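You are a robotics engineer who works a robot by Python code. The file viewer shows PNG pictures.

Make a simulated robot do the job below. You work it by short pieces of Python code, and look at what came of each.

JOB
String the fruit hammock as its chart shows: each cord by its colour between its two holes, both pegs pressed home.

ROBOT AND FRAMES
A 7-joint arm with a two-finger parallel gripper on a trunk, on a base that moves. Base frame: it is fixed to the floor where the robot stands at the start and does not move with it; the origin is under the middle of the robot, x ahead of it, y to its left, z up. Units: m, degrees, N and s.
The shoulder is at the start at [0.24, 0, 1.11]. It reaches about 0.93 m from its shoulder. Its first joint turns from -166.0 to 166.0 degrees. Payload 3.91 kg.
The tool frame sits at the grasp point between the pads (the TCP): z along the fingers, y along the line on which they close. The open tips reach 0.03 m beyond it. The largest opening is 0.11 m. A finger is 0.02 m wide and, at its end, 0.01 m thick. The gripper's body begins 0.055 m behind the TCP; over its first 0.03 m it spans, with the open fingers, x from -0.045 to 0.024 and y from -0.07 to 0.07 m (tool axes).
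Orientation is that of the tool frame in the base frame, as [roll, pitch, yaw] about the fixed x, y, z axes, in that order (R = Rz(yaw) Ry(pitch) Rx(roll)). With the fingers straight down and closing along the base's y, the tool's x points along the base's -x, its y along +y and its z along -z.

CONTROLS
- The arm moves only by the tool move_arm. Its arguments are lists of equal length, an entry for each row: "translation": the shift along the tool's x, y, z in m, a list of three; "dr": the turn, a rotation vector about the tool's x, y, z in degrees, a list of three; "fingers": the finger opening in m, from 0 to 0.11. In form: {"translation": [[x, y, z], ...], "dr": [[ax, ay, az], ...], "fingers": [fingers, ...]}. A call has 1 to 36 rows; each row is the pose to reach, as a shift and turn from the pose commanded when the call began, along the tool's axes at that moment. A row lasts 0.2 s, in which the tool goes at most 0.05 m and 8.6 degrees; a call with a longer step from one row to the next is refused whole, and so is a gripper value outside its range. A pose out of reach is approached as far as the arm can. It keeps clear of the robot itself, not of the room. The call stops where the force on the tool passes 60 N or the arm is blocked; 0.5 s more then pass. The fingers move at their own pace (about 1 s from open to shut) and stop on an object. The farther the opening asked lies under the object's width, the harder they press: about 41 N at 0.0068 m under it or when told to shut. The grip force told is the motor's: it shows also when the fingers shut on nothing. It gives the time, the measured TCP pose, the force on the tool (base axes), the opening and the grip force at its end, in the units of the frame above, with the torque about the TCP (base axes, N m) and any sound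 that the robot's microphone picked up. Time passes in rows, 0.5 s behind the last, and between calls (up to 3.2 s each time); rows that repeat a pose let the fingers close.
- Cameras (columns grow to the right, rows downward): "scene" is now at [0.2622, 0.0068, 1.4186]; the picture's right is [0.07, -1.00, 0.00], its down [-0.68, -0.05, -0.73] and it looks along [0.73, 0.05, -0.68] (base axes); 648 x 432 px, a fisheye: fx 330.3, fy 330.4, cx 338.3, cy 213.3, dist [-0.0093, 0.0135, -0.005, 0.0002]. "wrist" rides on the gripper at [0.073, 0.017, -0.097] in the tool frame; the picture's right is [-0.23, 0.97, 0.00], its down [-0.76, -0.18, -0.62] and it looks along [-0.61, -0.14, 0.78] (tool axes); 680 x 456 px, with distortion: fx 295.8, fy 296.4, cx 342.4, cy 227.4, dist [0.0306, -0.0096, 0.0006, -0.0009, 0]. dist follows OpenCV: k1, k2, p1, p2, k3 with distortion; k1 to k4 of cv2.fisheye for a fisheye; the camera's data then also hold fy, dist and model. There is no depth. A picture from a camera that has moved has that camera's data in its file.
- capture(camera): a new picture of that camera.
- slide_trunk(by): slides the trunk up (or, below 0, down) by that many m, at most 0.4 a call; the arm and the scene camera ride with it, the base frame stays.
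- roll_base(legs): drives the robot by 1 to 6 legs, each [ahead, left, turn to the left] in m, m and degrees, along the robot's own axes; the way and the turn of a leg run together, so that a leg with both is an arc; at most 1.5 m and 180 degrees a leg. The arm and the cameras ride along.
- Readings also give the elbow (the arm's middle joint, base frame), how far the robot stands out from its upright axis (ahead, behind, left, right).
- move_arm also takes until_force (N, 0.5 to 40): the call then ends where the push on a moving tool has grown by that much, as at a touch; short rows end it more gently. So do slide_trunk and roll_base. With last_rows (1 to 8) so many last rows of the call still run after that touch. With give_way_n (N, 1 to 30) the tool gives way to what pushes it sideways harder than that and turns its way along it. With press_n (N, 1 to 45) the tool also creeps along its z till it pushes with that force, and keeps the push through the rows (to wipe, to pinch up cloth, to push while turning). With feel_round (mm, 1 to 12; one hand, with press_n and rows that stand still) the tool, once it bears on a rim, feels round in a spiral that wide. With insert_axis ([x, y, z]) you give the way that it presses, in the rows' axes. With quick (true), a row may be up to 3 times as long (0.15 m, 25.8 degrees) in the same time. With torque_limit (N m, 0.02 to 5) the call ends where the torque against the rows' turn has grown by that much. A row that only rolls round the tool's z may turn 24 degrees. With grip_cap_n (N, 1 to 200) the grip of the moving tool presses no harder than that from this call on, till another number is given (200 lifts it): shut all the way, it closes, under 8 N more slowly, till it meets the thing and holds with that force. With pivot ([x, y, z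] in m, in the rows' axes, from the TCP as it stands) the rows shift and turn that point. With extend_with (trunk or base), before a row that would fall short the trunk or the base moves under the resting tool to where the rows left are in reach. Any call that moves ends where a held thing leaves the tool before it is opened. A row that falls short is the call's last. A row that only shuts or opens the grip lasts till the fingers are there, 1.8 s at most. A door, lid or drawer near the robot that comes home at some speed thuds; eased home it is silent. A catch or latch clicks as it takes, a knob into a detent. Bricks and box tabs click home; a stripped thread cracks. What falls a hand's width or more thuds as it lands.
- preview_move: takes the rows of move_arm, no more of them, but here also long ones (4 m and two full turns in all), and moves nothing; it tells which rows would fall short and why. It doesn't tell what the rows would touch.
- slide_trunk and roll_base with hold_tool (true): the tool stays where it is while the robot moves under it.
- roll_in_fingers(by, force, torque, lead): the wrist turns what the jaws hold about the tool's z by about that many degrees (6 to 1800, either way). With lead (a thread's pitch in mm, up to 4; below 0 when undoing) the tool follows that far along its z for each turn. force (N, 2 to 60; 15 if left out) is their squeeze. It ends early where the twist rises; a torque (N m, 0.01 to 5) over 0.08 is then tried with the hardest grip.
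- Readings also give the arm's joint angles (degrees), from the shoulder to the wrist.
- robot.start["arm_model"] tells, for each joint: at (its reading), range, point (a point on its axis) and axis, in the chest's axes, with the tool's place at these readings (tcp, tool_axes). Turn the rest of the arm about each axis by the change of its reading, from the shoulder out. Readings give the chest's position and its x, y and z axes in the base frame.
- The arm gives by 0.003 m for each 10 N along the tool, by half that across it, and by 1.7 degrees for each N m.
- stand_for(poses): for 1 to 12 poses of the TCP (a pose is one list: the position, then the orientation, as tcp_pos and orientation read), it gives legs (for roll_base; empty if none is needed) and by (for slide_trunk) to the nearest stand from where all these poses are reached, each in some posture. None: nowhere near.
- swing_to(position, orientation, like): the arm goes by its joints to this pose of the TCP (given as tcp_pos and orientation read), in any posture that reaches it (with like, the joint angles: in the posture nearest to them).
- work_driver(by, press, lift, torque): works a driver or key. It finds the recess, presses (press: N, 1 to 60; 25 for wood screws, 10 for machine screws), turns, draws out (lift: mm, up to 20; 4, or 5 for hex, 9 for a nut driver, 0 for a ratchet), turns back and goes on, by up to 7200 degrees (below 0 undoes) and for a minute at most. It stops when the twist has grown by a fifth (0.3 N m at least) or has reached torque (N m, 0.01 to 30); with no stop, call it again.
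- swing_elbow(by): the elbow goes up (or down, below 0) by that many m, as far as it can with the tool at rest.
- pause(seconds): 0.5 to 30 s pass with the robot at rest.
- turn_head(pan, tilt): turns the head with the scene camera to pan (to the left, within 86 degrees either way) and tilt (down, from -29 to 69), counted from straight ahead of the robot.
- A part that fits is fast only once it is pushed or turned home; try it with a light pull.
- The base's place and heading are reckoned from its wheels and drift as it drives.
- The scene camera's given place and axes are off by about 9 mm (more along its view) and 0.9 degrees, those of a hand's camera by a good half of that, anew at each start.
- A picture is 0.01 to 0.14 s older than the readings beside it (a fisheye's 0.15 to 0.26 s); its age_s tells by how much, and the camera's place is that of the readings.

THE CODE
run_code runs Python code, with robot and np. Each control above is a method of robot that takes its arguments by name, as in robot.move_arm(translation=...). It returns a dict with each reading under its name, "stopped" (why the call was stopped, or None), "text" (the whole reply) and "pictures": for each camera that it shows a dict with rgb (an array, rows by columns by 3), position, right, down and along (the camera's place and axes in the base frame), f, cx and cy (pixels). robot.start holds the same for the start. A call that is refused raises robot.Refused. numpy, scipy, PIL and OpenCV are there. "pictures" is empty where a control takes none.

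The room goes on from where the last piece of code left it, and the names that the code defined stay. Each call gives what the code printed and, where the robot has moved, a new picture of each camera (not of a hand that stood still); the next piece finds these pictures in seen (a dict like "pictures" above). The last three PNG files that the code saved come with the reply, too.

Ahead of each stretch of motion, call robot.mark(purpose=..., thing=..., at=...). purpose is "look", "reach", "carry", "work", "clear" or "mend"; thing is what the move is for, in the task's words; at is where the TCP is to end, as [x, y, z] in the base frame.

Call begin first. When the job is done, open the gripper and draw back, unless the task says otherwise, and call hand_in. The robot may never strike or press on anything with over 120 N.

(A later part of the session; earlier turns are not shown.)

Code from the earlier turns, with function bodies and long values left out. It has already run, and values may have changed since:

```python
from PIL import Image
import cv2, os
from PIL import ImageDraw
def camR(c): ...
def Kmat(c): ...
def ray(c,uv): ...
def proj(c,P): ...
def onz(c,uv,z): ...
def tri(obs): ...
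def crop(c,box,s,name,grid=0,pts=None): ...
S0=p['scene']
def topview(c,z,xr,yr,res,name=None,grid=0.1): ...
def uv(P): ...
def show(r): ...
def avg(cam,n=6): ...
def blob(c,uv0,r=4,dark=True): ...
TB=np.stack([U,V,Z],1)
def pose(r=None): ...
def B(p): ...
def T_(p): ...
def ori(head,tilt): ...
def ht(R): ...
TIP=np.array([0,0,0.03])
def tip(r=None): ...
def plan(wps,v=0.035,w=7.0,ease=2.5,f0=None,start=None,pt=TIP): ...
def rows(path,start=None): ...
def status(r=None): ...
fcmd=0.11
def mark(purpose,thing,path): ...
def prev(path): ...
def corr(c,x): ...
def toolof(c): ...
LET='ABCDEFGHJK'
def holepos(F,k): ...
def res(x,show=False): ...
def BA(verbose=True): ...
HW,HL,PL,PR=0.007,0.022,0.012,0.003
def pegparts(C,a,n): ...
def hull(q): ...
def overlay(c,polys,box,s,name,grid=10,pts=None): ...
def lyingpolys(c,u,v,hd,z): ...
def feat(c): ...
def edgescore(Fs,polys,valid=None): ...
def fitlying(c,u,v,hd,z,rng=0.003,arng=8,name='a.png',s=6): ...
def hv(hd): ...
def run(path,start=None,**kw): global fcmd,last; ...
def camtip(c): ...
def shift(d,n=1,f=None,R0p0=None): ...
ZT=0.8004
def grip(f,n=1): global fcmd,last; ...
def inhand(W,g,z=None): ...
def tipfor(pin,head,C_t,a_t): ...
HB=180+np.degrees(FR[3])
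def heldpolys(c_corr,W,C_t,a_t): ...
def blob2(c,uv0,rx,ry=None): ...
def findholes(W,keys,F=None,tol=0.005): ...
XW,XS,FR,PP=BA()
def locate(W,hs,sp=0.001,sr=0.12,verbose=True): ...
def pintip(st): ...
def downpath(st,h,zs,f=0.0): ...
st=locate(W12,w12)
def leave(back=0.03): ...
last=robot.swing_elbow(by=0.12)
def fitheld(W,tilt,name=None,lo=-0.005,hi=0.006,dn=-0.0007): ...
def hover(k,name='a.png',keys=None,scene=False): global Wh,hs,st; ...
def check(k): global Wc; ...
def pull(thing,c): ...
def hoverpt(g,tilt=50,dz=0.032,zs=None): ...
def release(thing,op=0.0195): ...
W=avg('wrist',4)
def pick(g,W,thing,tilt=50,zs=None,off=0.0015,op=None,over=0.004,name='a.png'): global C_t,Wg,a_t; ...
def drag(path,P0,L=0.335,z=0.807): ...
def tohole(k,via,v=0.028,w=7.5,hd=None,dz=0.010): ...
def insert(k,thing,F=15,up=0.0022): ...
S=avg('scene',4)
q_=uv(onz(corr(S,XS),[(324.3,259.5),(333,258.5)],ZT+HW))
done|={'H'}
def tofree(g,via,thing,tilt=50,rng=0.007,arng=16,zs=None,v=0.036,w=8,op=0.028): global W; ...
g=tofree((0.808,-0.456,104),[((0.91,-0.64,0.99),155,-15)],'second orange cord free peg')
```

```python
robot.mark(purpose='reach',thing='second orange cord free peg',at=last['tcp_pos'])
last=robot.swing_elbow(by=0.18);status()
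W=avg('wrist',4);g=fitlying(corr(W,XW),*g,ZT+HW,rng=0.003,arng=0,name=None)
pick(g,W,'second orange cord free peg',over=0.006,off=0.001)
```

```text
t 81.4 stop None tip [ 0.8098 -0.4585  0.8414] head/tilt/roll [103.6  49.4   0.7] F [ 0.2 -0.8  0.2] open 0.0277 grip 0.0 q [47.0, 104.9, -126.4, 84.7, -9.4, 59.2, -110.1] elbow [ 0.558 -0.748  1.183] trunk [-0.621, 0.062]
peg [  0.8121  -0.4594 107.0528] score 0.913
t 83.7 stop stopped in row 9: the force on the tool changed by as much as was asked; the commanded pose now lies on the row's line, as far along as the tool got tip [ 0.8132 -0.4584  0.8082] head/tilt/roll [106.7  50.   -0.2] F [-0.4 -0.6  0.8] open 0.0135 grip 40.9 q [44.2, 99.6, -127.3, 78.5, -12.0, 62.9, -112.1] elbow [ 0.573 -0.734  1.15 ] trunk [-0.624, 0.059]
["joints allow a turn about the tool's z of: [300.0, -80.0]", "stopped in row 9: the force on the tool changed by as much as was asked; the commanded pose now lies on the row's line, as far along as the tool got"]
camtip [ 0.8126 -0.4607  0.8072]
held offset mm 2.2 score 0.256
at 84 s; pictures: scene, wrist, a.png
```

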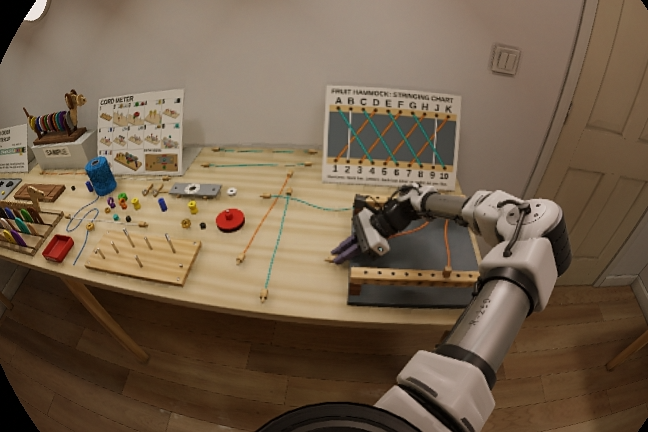

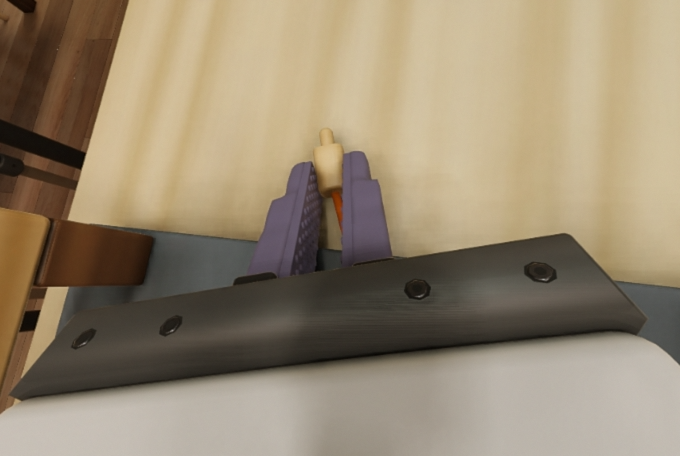

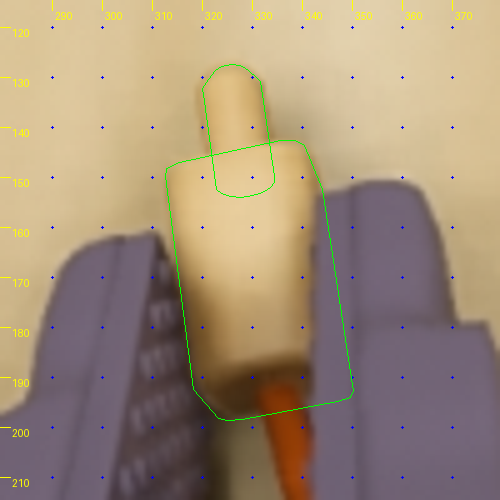

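```python
def slack(pa,k): 
    a=holepos(FR,k)+[0,0,0.022];print('max span',round(max(float(np.linalg.norm(T_(p_+R_@TIP)-a)) for R_,p_,f in pa),3))
t0=tip()
pa=tohole(5,[(t0+[0.003,-0.015,0.055],108,48),((0.80,-0.55,0.965),140,8),((0.735,-0.635,0.96),175,-35)],v=0.03,w=8)
slack(pa,'H');x=prev(pa)
if x['text']=='every row is in reach':
    mark('carry','second orange cord peg to hole 5',pa);run(pa);hover(5)
```

```text
max span 0.316
20 every row is in reach
t 88.0 stop None tip [ 0.7215 -0.6475  0.92  ] head/tilt/roll [-178.7  -40.1    0. ] F [-0.8  0.2 -0.5] open 0.0135 grip 40.7 q [97.6, 98.5, -94.7, 140.6, -120.7, 53.2, -124.5] elbow [ 0.288 -0.869  1.159] trunk [-0.624, 0.059]
["joints allow a turn about the tool's z of: [350.0, -50.0]"]
locate [1, 2, 3, 4, 5, 6, 8, 9, 10] shift mm [ 0.6  0.3 -1.8] rot [ 0.05 -0.    0.07] rms px 0.13
pin-hole mm [ 0.6 -2.7  8.8] axis [ 0.003  0.002 -1.   ]
at 88 s; pictures: scene, wrist, a.png
```

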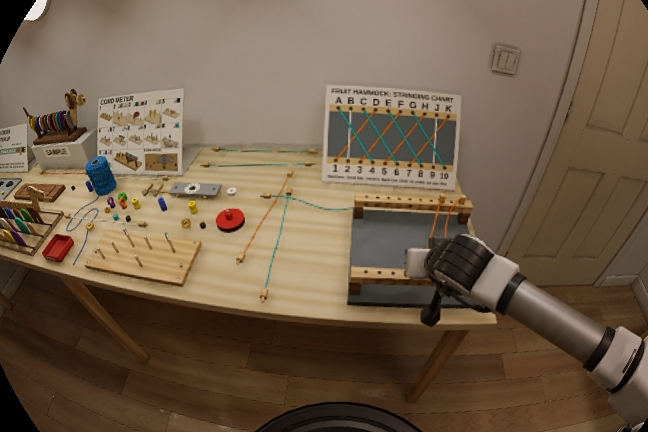

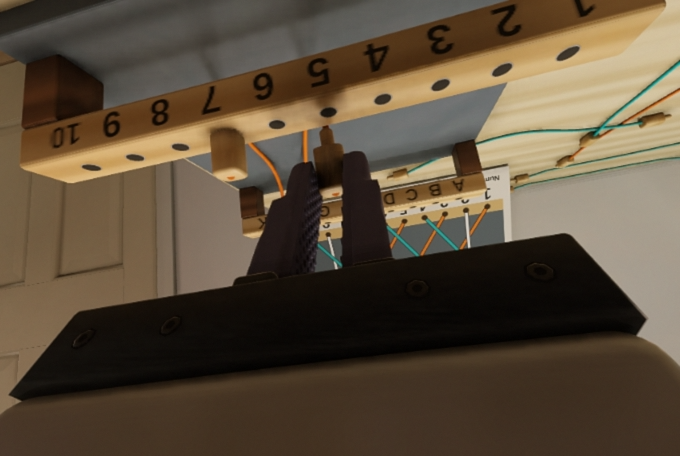

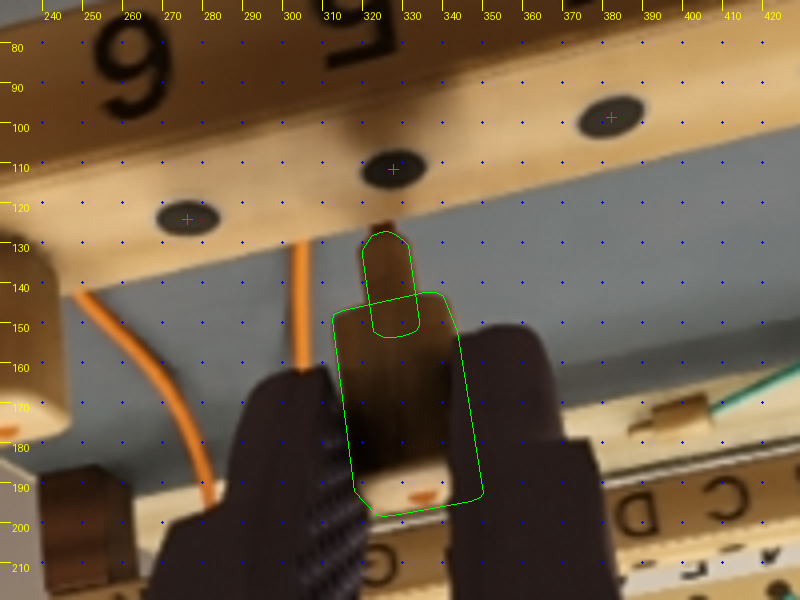

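```python
print(insert(5,'second orange cord peg into hole 5',up=0.003))
S=avg('scene',4);Wk=Wc
```

```text
t 91.3 stop None tip [ 0.7217 -0.6429  0.8975] head/tilt/roll [-178.9  -40.    -0.2] F [ 2.3 -3.3 -3. ] open 0.0134 grip 41.2 q [96.7, 95.7, -98.3, 140.7, -126.3, 54.1, -122.8] elbow [ 0.294 -0.871  1.138] trunk [-0.625, 0.058]
["joints allow a turn about the tool's z of: [360.0, -50.0]", 'a touch in row 10; it went on from row 15', 'heard: snap']
locate [1, 2, 3, 4, 6, 8, 9, 10] shift mm [ 0.4 -0.2 -1.1] rot [0.06 0.   0.02] rms px 0.07
pin-hole mm [  0.4   0.3 -12.4]
True
at 91 s; pictures: scene, wrist, a.png
```

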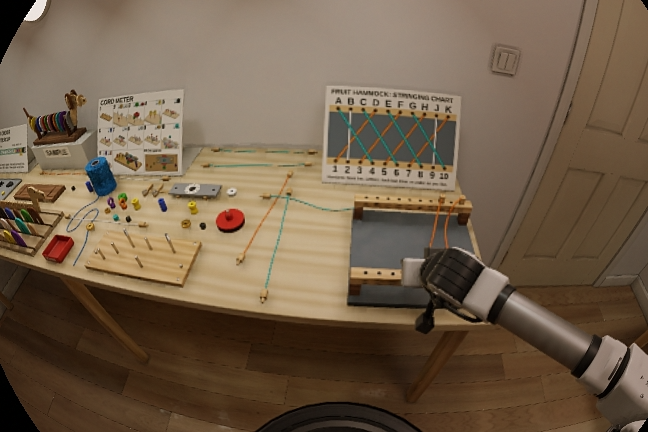

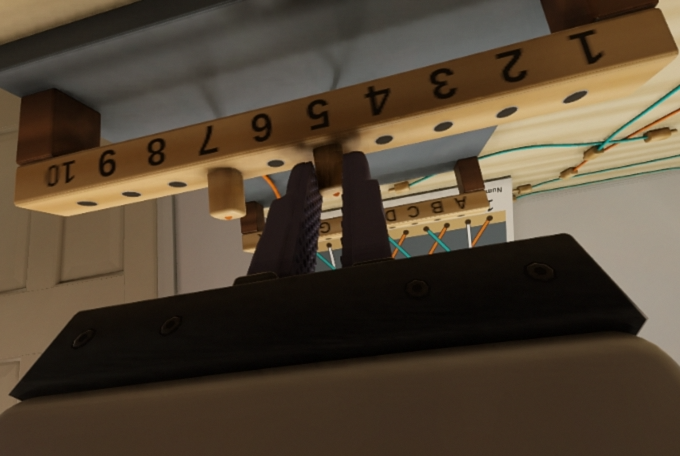

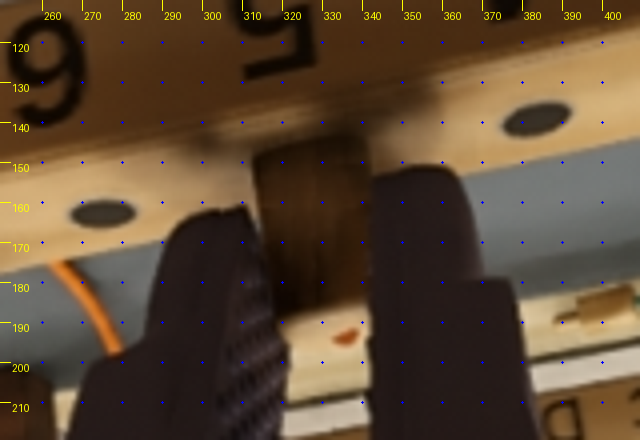

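```python
done|={5}
release('second orange cord peg in hole 5')
g=tofree((0.692,-0.314,182),[((0.70,-0.56,0.985),181,-20),((0.70,-0.38,0.96),182,25)],'first teal cord',rng=0.005,arng=8)
```

```text
t 92.5 stop None tip [ 0.7216 -0.6428  0.8976] head/tilt/roll [-178.8  -40.1   -0.2] F [ 0.8 -0.5  0.2] open 0.0194 grip 0.0 q [96.7, 95.7, -98.4, 140.7, -126.3, 54.1, -122.8] elbow [ 0.294 -0.871  1.138] trunk [-0.625, 0.058]
['mean force: [0.5, -0.16, -0.06]', "joints allow a turn about the tool's z of: [360.0, -50.0]"]
17 every row is in reach
t 96.3 stop None tip [ 0.694  -0.3127  0.844 ] head/tilt/roll [-177.7   50.2    0.3] F [-0.6 -0.2  0.3] open 0.0276 grip 0.0 q [16.7, 88.2, -104.7, 72.1, -46.9, 106.1, -125.7] elbow [ 0.652 -0.575  1.085] trunk [-0.625, 0.058]
["joints allow a turn about the tool's z of: [320.0, -50.0]"]
peg [  0.6927  -0.3122 182.3436] score 0.916
at 96 s; pictures: scene, wrist, a.png
```

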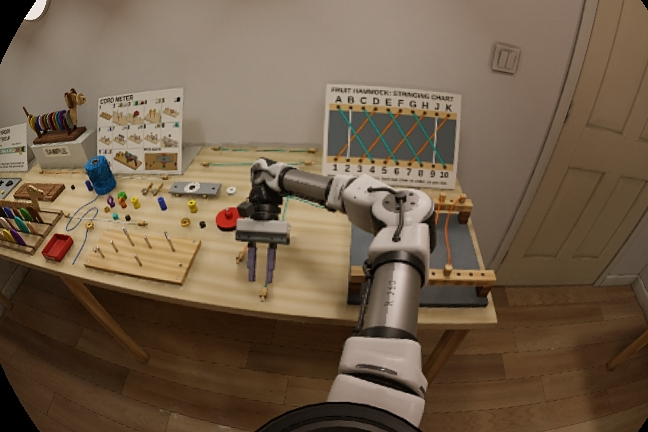

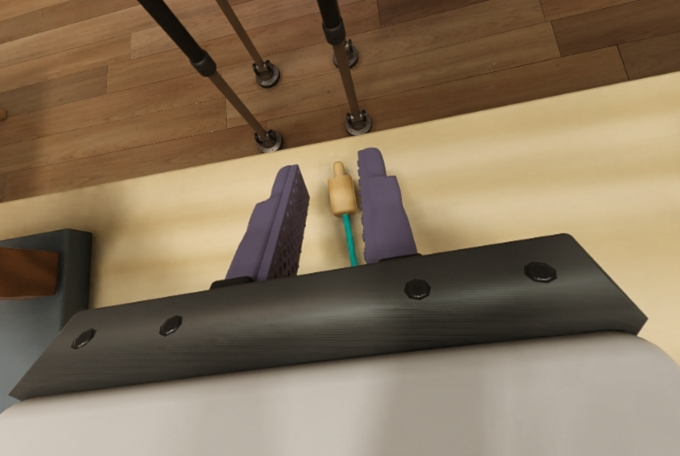

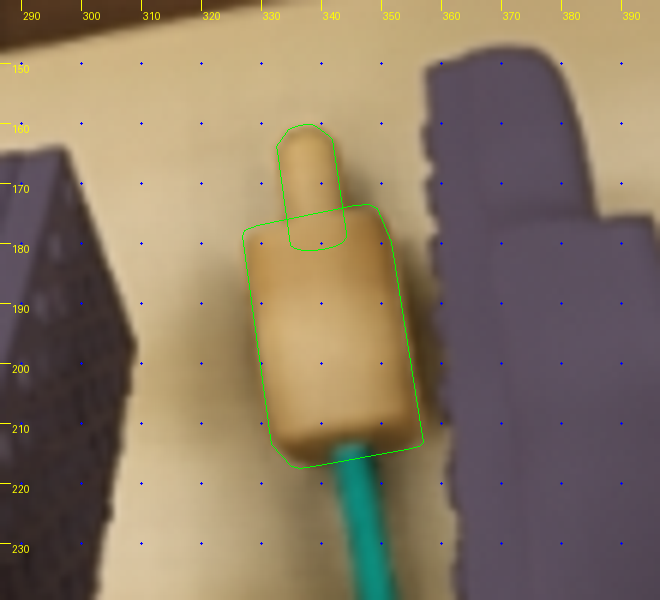

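```python
pick(g,W,'first teal cord',over=0.009,off=0.0015,name=None)
assert 0.0128<last['opening']<0.0145
pa=tohole('G',[((0.725,-0.31,0.90),182,42),((0.85,-0.305,1.04),182,5),((0.965,-0.30,1.115),182,-28),((0.985,-0.31,1.175),182,-35),((0.93,-0.36,1.19),182,-35),((0.85,-0.42,1.155),182,-35),((0.84,-0.56,1.09),182,-38),((0.92,-0.68,0.98),HB,None)],v=0.027,w=7)
print(drag(pa,(1.05,-0.30))[::3].tolist());x=prev(pa)
```

```text
t 99.7 stop None tip [ 0.6914 -0.3151  0.8074] head/tilt/roll [-177.7   49.7    0.1] F [-0.1  0.2 -0.3] open 0.0135 grip 41.3 q [16.5, 85.1, -106.2, 70.9, -50.0, 104.2, -127.5] elbow [ 0.648 -0.572  1.063] trunk [-0.619, 0.064]
["joints allow a turn about the tool's z of: [320.0, -50.0]", 'a touch in row 10; it went on from row 11']
camtip [ 0.6917 -0.3162  0.8071]
held offset mm -1.2 score 0.322
[[1.0280298937860481, -0.3008989414376072], [1.0280298937860481, -0.3008989414376072], [1.0280298937860481, -0.3008989414376072], [1.0280298937860481, -0.3008989414376072], [1.0280298937860481, -0.3008989414376072], [1.0280298937860481, -0.3008989414376072], [0.9683703959170947, -0.328204276006869], [0.9049517116857131, -0.37629524857837887], [0.84971276466634, -0.4215997050693922], [0.8463233365827995, -0.4456349562713072], [0.8463233365827995, -0.4456349562713072], [0.8463233365827995, -0.4456349562713072], [0.8463233365827995, -0.4456349562713072], [0.8463233365827995, -0.4456349562713072]]
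43 every row is in reach
at 100 s; pictures: scene, wrist
```

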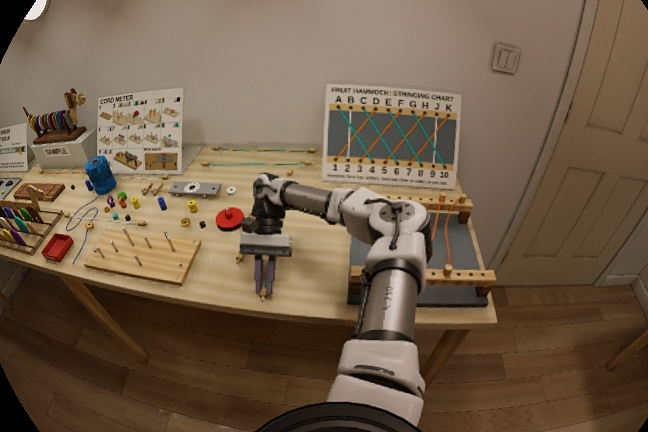

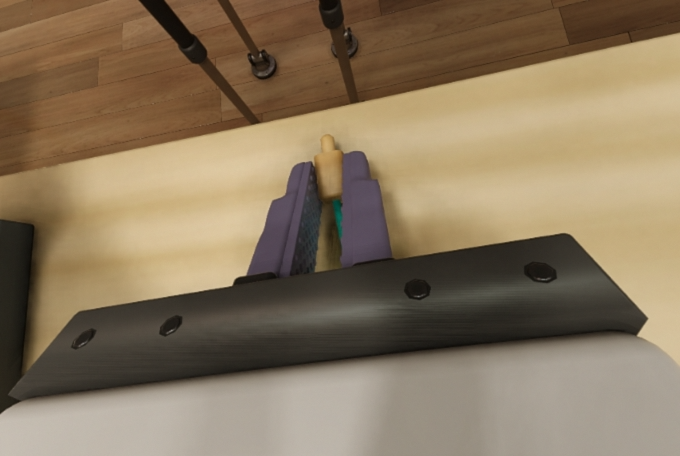

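```python
pa=plan([(p_,h_,t_,0) for p_,h_,t_ in [((0.725,-0.31,0.90),182,42),((0.85,-0.305,1.04),182,5),((0.965,-0.30,1.115),182,-28),((0.985,-0.31,1.175),182,-35),((0.93,-0.35,1.19),182,-35),((0.85,-0.40,1.175),182,-35),((0.835,-0.43,1.14),182,-35)]],v=0.026,w=7,ease=3.5)
x=prev(pa);assert x['text']=='every row is in reach'
mark('carry','first teal cord',pa);run(pa)
```

```text
31 every row is in reach
t 106.1 stop None tip [ 0.8359 -0.4301  1.1397] head/tilt/roll [-178.1  -34.8    0.1] F [-1.3 -0.2  0.2] open 0.0135 grip 41.2 q [48.2, 104.9, -64.9, 109.8, -98.4, 92.1, -118.0] elbow [ 0.55  -0.741  1.212] trunk [-0.619, 0.064]
["joints allow a turn about the tool's z of: [290.0, -50.0]"]
at 106 s; pictures: scene, wrist
```

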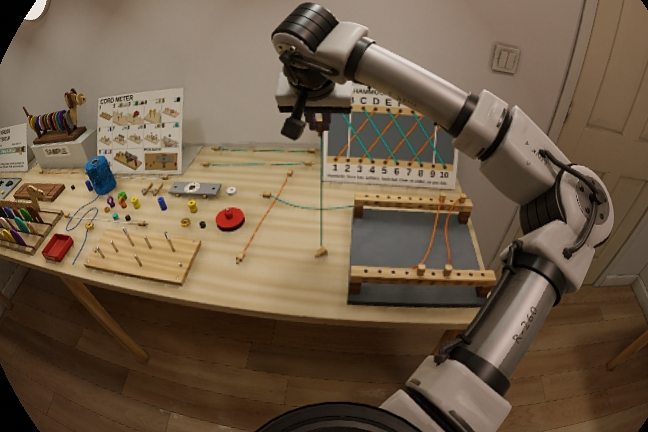

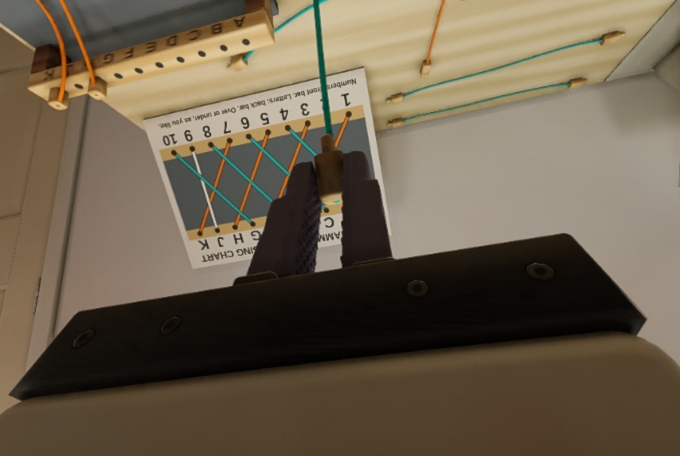

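```python
pa=tohole('G',[((0.85,-0.56,1.085),182,-38),((0.925,-0.675,0.985),HB,None)],v=0.028,dz=0.016)
print(drag(pa,(0.83,-0.425))[-1]);x=prev(pa);assert x['text']=='every row is in reach'
mark('carry','first teal cord peg to hole G',pa);run(pa);hover('G')
```

```text
[ 0.83  -0.425]
17 every row is in reach
t 111.2 stop None tip [ 0.9615 -0.6932  0.9251] head/tilt/roll [-178.7  -40.5   -0.3] F [ 0.9  0.2 -0.6] open 0.0135 grip 41.1 q [66.4, 79.3, -80.2, 92.9, -117.9, 63.4, -153.2] elbow [ 0.474 -0.817  1.046] trunk [-0.619, 0.064]
["joints allow a turn about the tool's z of: [360.0, -20.0]"]
locate ['B', 'C', 'D', 'E', 'F', 'G', 'J'] shift mm [ 0.3  1.2 -1.3] rot [ 0.06  0.   -0.01] rms px 0.13
pin-hole mm [-0.3  1.9 17.4] axis [ 0.004 -0.004 -1.   ]
at 111 s; pictures: scene, wrist, a.png
```

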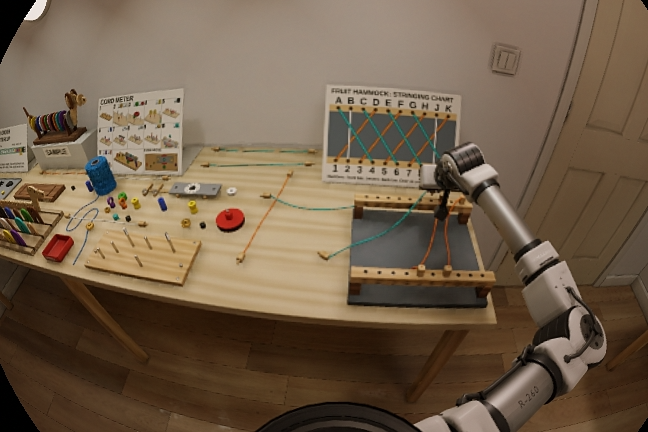

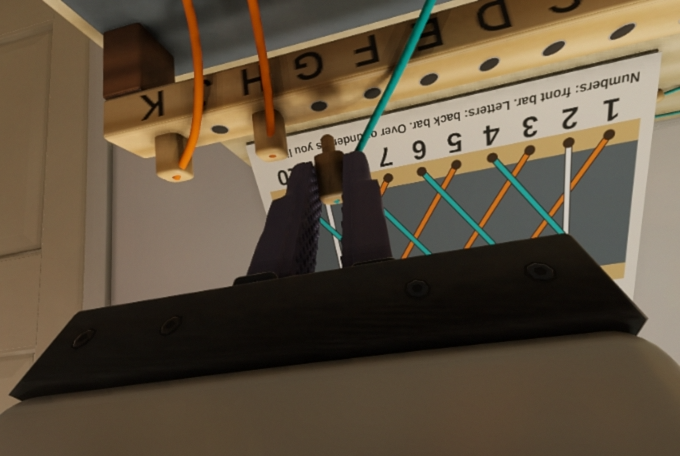

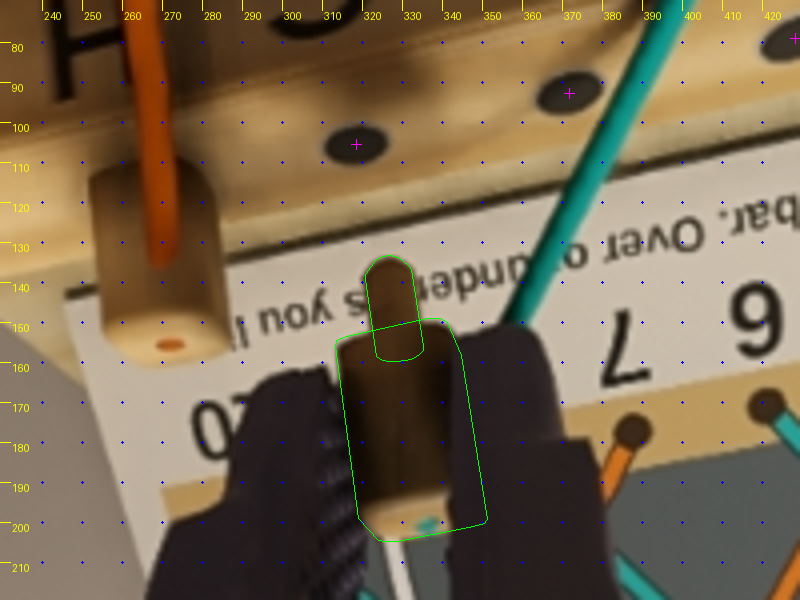

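```python
print(insert('G','first teal cord peg into hole G',up=0.003))
S=avg('scene',4);crop(S,(300,235,350,270),12,'b.png',grid=5)
```

```text
t 114.9 stop None tip [ 0.962  -0.6963  0.8941] head/tilt/roll [-178.3  -40.4   -0.1] F [ 0.3 -0.1 -4.6] open 0.0134 grip 41.2 q [66.7, 77.5, -82.6, 92.1, -119.3, 60.9, -153.6] elbow [ 0.471 -0.817  1.033] trunk [-0.622, 0.061]
["joints allow a turn about the tool's z of: [360.0, -30.0]", 'a touch in row 13; it went on from row 16', 'heard: snap']
locate ['B', 'C', 'D', 'E', 'J'] shift mm [ 0.4  1.3 -0.4] rot [ 0.07  0.   -0.08] rms px 0.1
pin-hole mm [  0.5  -0.1 -12.9]
True
at 115 s; pictures: scene, wrist, a.png, b.png
```

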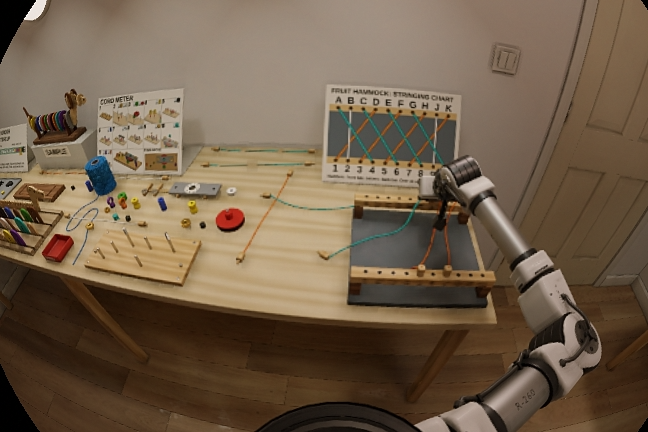

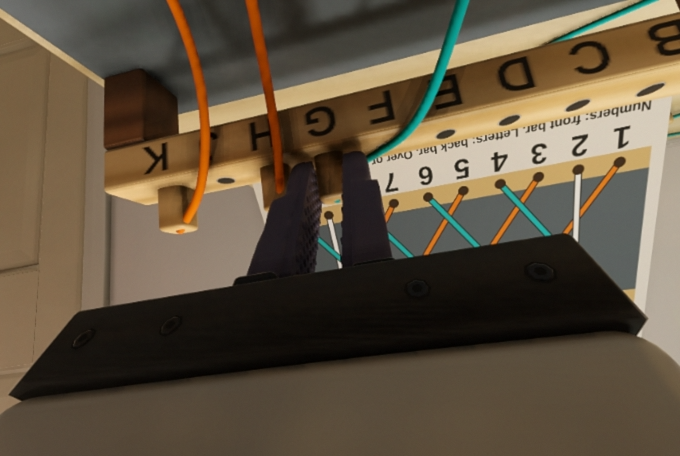

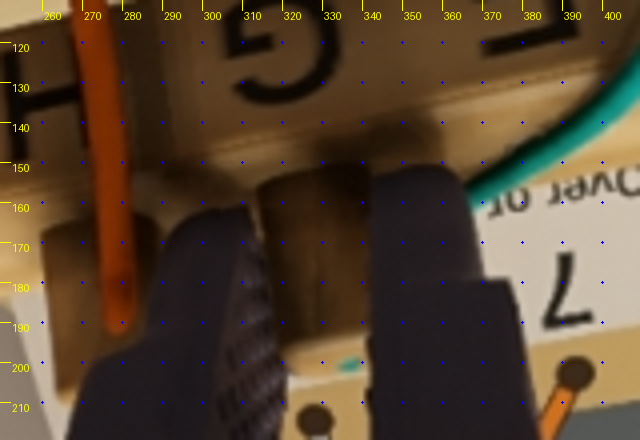

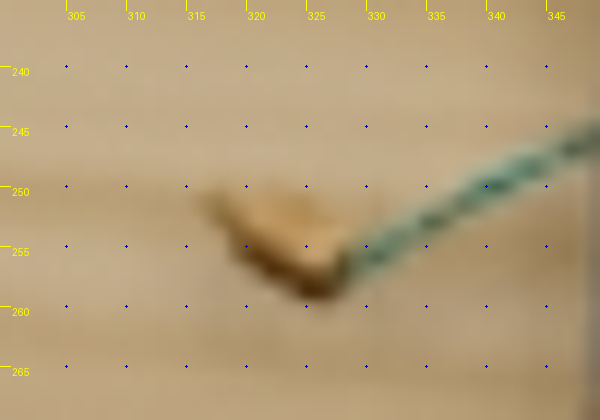

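```python
done|={'G'}
def boxpts(x,y,z,d=0.008):
    ax=[np.linspace(a,b,max(2,int(np.ceil((b-a)/d))+1)) for a,b in (x,y,z)]
    G=np.stack(np.meshgrid(*ax,indexing='ij'),-1);m=np.zeros(G.shape[:3],bool);m[[0,-1]]=1;m[:,[0,-1]]=1;m[:,:,[0,-1]]=1
    return G[m]
def cylpts(r_,z0,z1):
    t=np.linspace(0,2*np.pi,24,endpoint=False);return np.array([[r_*np.cos(a),r_*np.sin(a),z] for a in t for z in np.arange(z0,z1,0.01)])
rs=np.random.RandomState(0);sp=rs.randn(200,3);sp/=np.linalg.norm(sp,axis=1)[:,None]
BODY=np.r_[boxpts((-.045,.024),(-.06,.06),(-.085,-.055)),boxpts((-.045,.03),(-.056,.056),(-.12,-.085)),cylpts(.042,-.2,-.12),sp*0.055+[0,0,-.21],sp*0.028+[0.08,0.019,-0.106],sp*0.015+[0.06,0.012,-0.135]]
def fing(op): return np.concatenate([boxpts((-.01,.01),sorted((s*op/2,s*(op/2+.017))),(-.055,0.008),0.006) for s in(1,-1)])
def sdbox(P,lo,hi):
    q=np.maximum(np.array(lo)-P,P-np.array(hi));return np.linalg.norm(np.maximum(q,0),axis=1)+np.minimum(q.max(1),0)
def frameobs():
    o={'nearbar':((-.015,-.284,-.02),(.015,.031,0)),'farbar':((.225,-.284,-.02),(.255,.031,0)),'board':((-.028,-.29,-.09),(.268,.037,-.073))}
    for i,(a,b) in enumerate([(0,.019),(0,-.271),(.24,.019),(.24,-.271)]): o['post%d'%i]=((a-.015,b-.012,-.08),(a+.015,b+.012,0))
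    for k in done:
        i,f=(LET.index(k),1) if isinstance(k,str) else (k-1,0)
        o['peg%s'%k]=((.24*f-.007,-.028*i-.007,0),(.24*f+.007,-.028*i+.007,.024))
    return o
EXTRA={}
def clear(R,p_,op=0.028,frame=True):
    P=uv(np.r_[BODY,fing(op)]@R.T+p_)
    d={'table':float(P[:len(BODY),2].min()-ZT)}
    if frame:
        a=FR[3];Q=(P-FR[:3])@np.array([[np.cos(a),-np.sin(a),0],[np.sin(a),np.cos(a),0],[0,0,1]])
        d.update({k:float(sdbox(Q,*b).min()) for k,b in frameobs().items()})
    d.update({k:float(sdbox(P,*b).min()) for k,b in EXTRA.items()})
    return d
def worst(d,n=3): return [(k,round(v,3)) for k,v in sorted(d.items(),key=lambda x:x[1])[:n]]
def gpose(g,tilt,zs=None):
    zs=ZT if zs is None else zs
    R=ori(g[2] if tilt>0 else g[2]+180,tilt);return R,B([g[0],g[1],zs+0.01*np.sin(np.radians(abs(tilt)))])-R@TIP
def pathclear(pa,skip=(),frame=True):
    d={}
    for R,p_,f in pa:
        for k,v in clear(R,p_,max(f,0.014),frame).items():
            if k not in skip: d[k]=min(d.get(k,1),v)
    print('clear',worst(d,4))
q_=uv(onz(corr(S,XS),[(316.5,251),(323.7,254.7),(328,257)],ZT+HW));print(q_)
d_=q_[0]-q_[2];g=(q_[1,0],q_[1,1],np.degrees(np.arctan2(d_[1],d_[0])));print(g)
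for t in (50,45,40,35,30): print(t,worst(clear(*gpose(g,t))))
```

```text
[[ 0.8295 -0.4139  0.8074]
 [ 0.8195 -0.4328  0.8074]
 [ 0.8134 -0.4439  0.8074]]
(np.float64(0.8195157680857574), np.float64(-0.4327658619129507), np.float64(61.8307097115727))
50 [('post0', -0.012), ('nearbar', -0.009), ('peg5', 0.014)]
45 [('post0', -0.011), ('nearbar', -0.008), ('board', 0.022)]
40 [('post0', -0.009), ('nearbar', -0.008), ('board', 0.024)]
35 [('nearbar', -0.003), ('post0', -0.003), ('board', 0.026)]
30 [('nearbar', 0.004), ('post0', 0.004), ('board', 0.028)]
at 115 s; pictures: none, as the robot has not moved
```

```python
for hd in (62,68,72,76,80):
    print(hd,[(t,worst(clear(*gpose((g[0],g[1],hd),t)),1)[0][1]) for t in (50,45,40,35,30,25)])
```

```text
62 [(50, -0.012), (45, -0.011), (40, -0.009), (35, -0.004), (30, 0.004), (25, 0.012)]
68 [(50, -0.012), (45, -0.01), (40, -0.01), (35, -0.005), (30, -0.0), (25, 0.008)]
72 [(50, -0.009), (45, -0.008), (40, -0.005), (35, -0.003), (30, -0.001), (25, 0.005)]
76 [(50, -0.004), (45, -0.003), (40, 0.001), (35, 0.003), (30, 0.004), (25, 0.007)]
80 [(50, 0.004), (45, 0.006), (40, 0.007), (35, 0.009), (30, 0.01), (25, 0.012)]
at 115 s; pictures: none, as the robot has not moved
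```

```python
def tofree(g,via,thing,tilt=50,rng=0.007,arng=16,zs=None,v=0.036,w=8,op=0.028,dry=False,frame=True):
    global W
    l=leave();hp=hoverpt(g,zs=zs);hd=g[2] if tilt>0 else g[2]+180
    pa=plan([(*l,fcmd)]+[(p_,h_,t_,op) for p_,h_,t_ in via]+[(hp+[0,0,0.05]-0.01*hv(g[2]),hd,tilt*0.94,op),(hp,hd,tilt,op)],v=v,w=w)
    pathclear(pa[3:],frame=frame)
    x=prev(pa);assert x['text']=='every row is in reach'
    if dry: return pa
    mark('reach',thing,pa);run(pa)
    W=avg('wrist',4)
    return fitlying(corr(W,XW),*g,(ZT if zs is None else zs)+HW,rng=rng,arng=arng)
release('first teal cord peg in hole G',0.018)
g=tofree((g[0],g[1],63),[((0.91,-0.62,0.99),150,-15)],'first teal cord free peg',tilt=27)
print(worst(clear(*gpose(g,27))))
```

```text
t 115.9 stop None tip [ 0.963  -0.6953  0.8963] head/tilt/roll [-178.3  -40.4   -0.1] F [-0.5 -0.2  1.4] open 0.0189 grip 0.0 q [66.7, 77.7, -82.5, 92.1, -119.1, 61.0, -153.7] elbow [ 0.471 -0.816  1.032] trunk [-0.622, 0.061]
['mean force: [-0.31, 0.45, -2.27]', "joints allow a turn about the tool's z of: [360.0, -30.0]"]
clear [('nearbar', 0.02), ('post0', 0.02), ('board', 0.051), ('pegG', 0.085)]
23 every row is in reach
t 121.0 stop None tip [ 0.8176 -0.4376  0.8397] head/tilt/roll [62.7 26.8 -0. ] F [ 0.8  0.2 -0.2] open 0.0275 grip 0.3 q [58.5, 74.5, -87.6, 108.6, -97.9, 70.8, -13.4] elbow [ 0.51  -0.785  1.012] trunk [-0.622, 0.061]
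["joints allow a turn about the tool's z of: [190.0, -160.0]"]
peg [ 0.8198 -0.4365 60.7166] score 0.952
[('nearbar', 0.006), ('post0', 0.006), ('board', 0.026)]
at 121 s; pictures: scene, wrist, a.png
```

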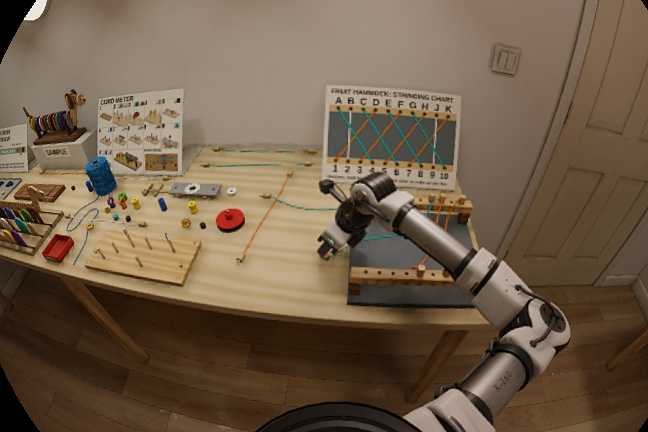

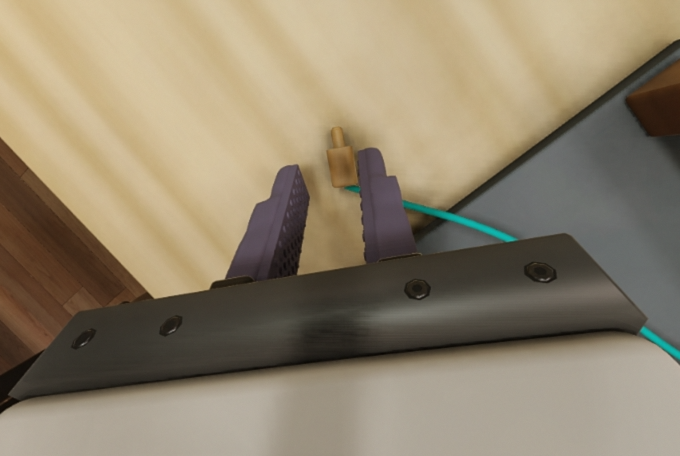

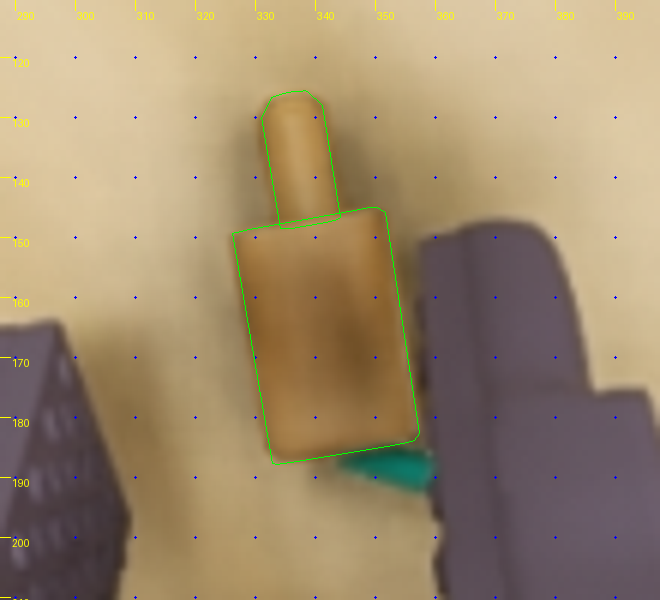

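```python
pick((g[0],g[1],g[2]+2),W,'first teal cord free peg',tilt=27,over=0.008,off=-0.001)
```

```text
t 124.1 stop None tip [ 0.8201 -0.4359  0.8056] head/tilt/roll [62.7 26.8  0.1] F [0.1 0.4 1.6] open 0.0137 grip 40.8 q [58.1, 71.9, -90.1, 106.8, -100.8, 68.9, -14.7] elbow [ 0.51  -0.78   0.995] trunk [-0.62, 0.062]
["joints allow a turn about the tool's z of: [200.0, -150.0]", 'a touch in row 9; it went on from row 10']
camtip [ 0.8208 -0.4365  0.8057]
held offset mm -0.8 score 0.341
at 124 s; pictures: scene, wrist, a.png
```

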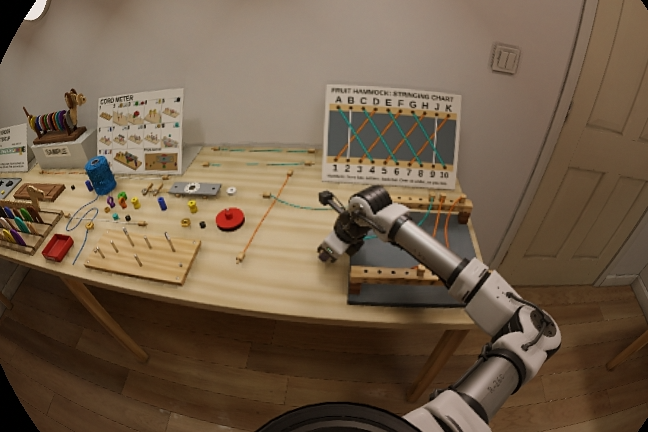

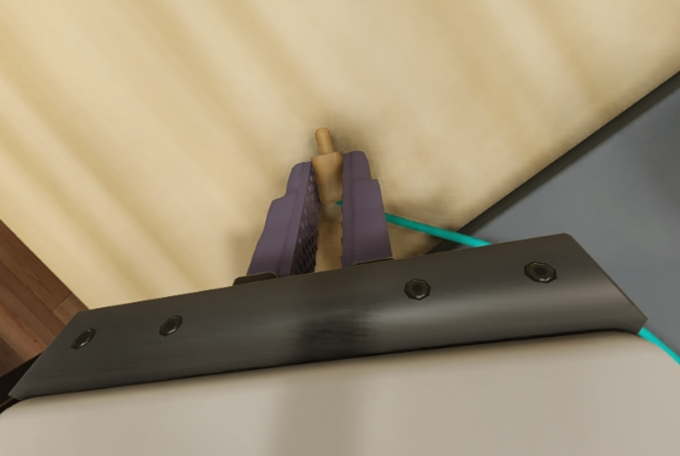

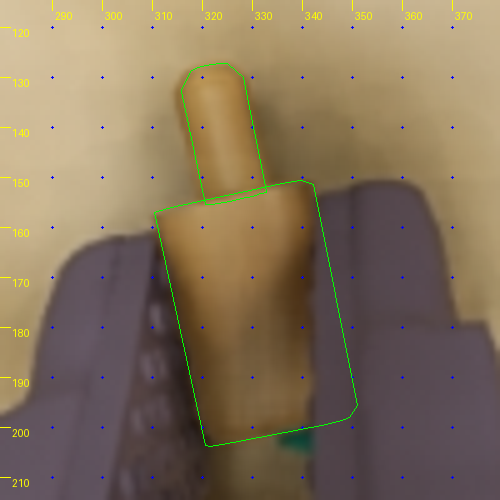

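```python
t0=tip()
pa=tohole(10,[(t0+[0.003,-0.005,0.06],66,26),((0.81,-0.58,1.0),115,-5),((0.775,-0.75,1.0),165,-45),((0.735,-0.785,0.96),HB,None)],v=0.032,w=8,dz=0.016)
slack(pa,'G');pathclear(pa);x=prev(pa);assert x['text']=='every row is in reach'
mark('carry','first teal cord peg to hole 10',pa);run(pa);hover(10)
```

```text
max span 0.31
clear [('nearbar', 0.01), ('post0', 0.01), ('board', 0.033), ('post1', 0.04)]
25 every row is in reach
t 130.3 stop None tip [ 0.7286 -0.7844  0.9171] head/tilt/roll [-178.5  -63.     0.2] F [ 0.7 -0.4 -0.1] open 0.0137 grip 41.0 q [117.0, 88.0, -103.3, 130.1, -133.7, 22.2, -142.1] elbow [ 0.17  -0.848  1.086] trunk [-0.62, 0.062]
["joints allow a turn about the tool's z of: [0.0, -70.0]"]
locate [6, 8, 9, 10] shift mm [ 0.9  0.1 -1.4] rot [ 0.06 -0.   -0.02] rms px 0.12
pin-hole mm [ 1.6 -0.2 10.4] axis [-0.004  0.002 -1.   ]
at 130 s; pictures: scene, wrist, a.png
```

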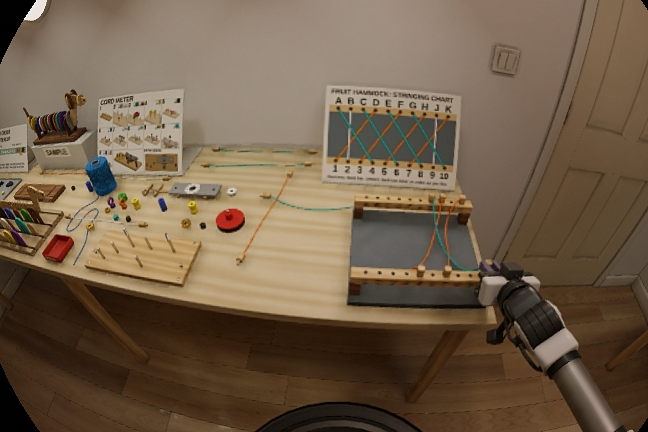

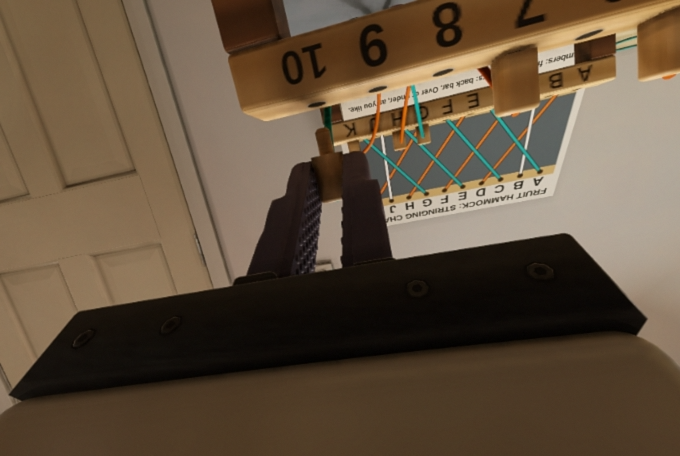

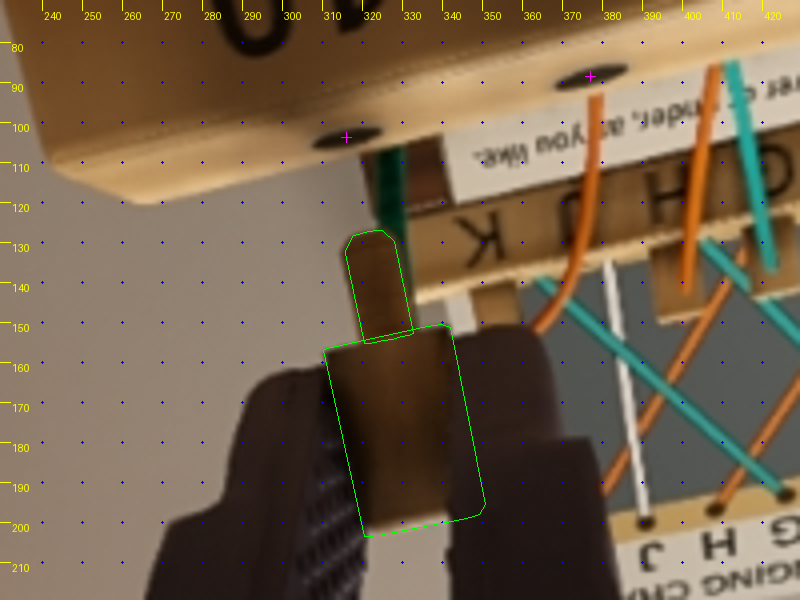

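```python
print(insert(10,'first teal cord peg into hole 10',up=0.003))
S=avg('scene',5);crop(S,(180,135,380,280),5,'b.png',grid=10)
```

```text
t 133.8 stop None tip [ 0.7291 -0.7836  0.8941] head/tilt/roll [-178.1  -63.1    0.3] F [-2.6  1.8 -2.7] open 0.0136 grip 40.9 q [117.0, 85.5, -105.9, 128.9, -136.2, 21.2, -143.2] elbow [ 0.169 -0.845  1.069] trunk [-0.622, 0.06]
["joints allow a turn about the tool's z of: [0.0, -60.0]", 'a touch in row 12; it went on from row 15', 'heard: snap']
locate [8] shift mm [-0.  -0.1 -1.4] rot [-0.02  0.01  0.  ] rms px 0.04
pin-hole mm [ -0.   -0.1 -13.6]
True
at 134 s; pictures: scene, wrist, a.png, b.png
```

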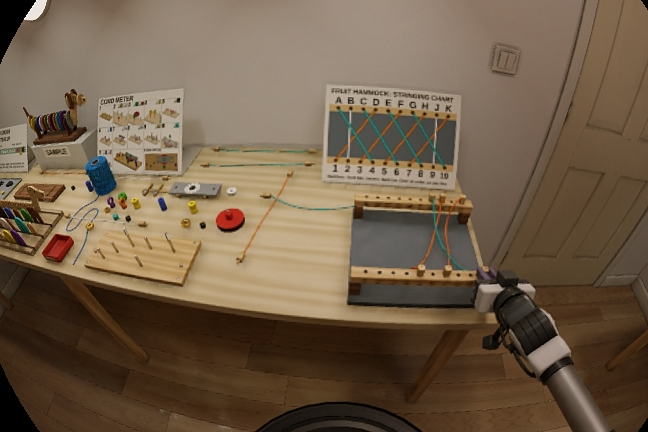

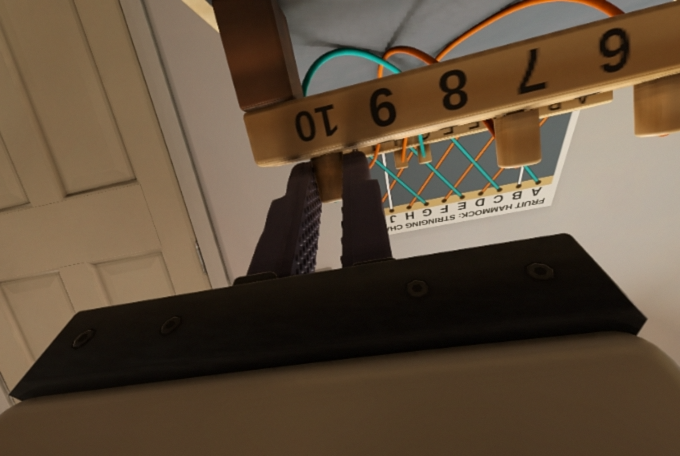

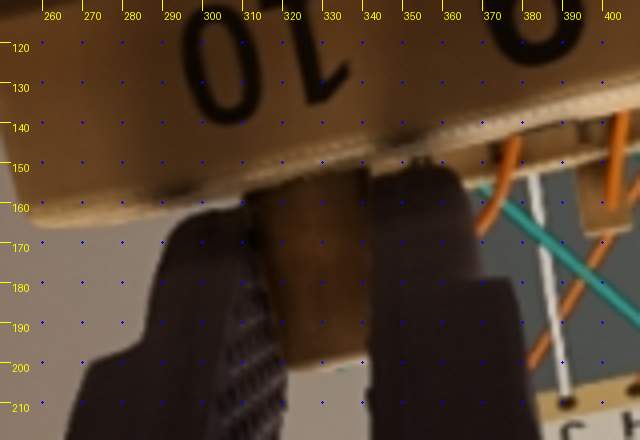

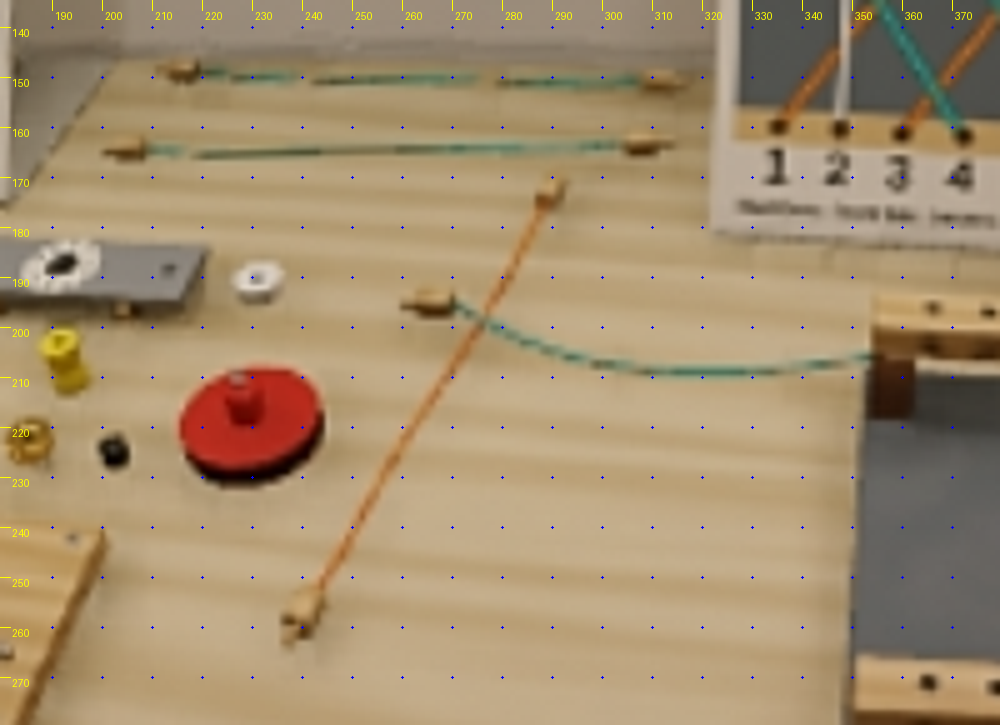

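```python
done|={10}
def topuv(c,z,ur,vr,res,name=None,grid=0.05):
    us=np.arange(ur[1],ur[0],-res);vs=np.arange(vr[1],vr[0],-res)
    X,Y=np.meshgrid(us,vs,indexing='ij')
    P=np.stack([X.ravel(),Y.ravel(),np.full(X.size,z)],1)@TB.T
    q=proj(c,P).astype(np.float32);q[((P-c['position'])@c['along'])<0.01]=-100;q=q.reshape(X.shape+(2,))
    im=Image.fromarray(cv2.remap(c['rgb'],q[...,0],q[...,1],cv2.INTER_CUBIC));d=ImageDraw.Draw(im)
    for x in np.arange(np.ceil(ur[0]/grid)*grid,ur[1],grid):
        d.text((2,(ur[1]-x)/res),'%.2f'%x,fill=(255,0,0))
        for y in np.arange(np.ceil(vr[0]/grid)*grid,vr[1],grid):
            a=(vr[1]-y)/res;b=(ur[1]-x)/res;d.line([a-2,b,a+2,b],fill=(0,0,255));d.line([a,b-2,a,b+2],fill=(0,0,255))
    for y in np.arange(np.ceil(vr[0]/grid)*grid,vr[1],grid): d.text(((vr[1]-y)/res,2),'%.2f'%y,fill=(255,0,0))
    if name: im.save(name)
    return im
topuv(corr(S0,XS),0.806,(0.62,1.35),(-0.25,1.15),0.001,'a.png')
crop(S0,(0,150,250,290),5,'b.png')
```

```text
at 134 s; pictures: a.png, b.png
```

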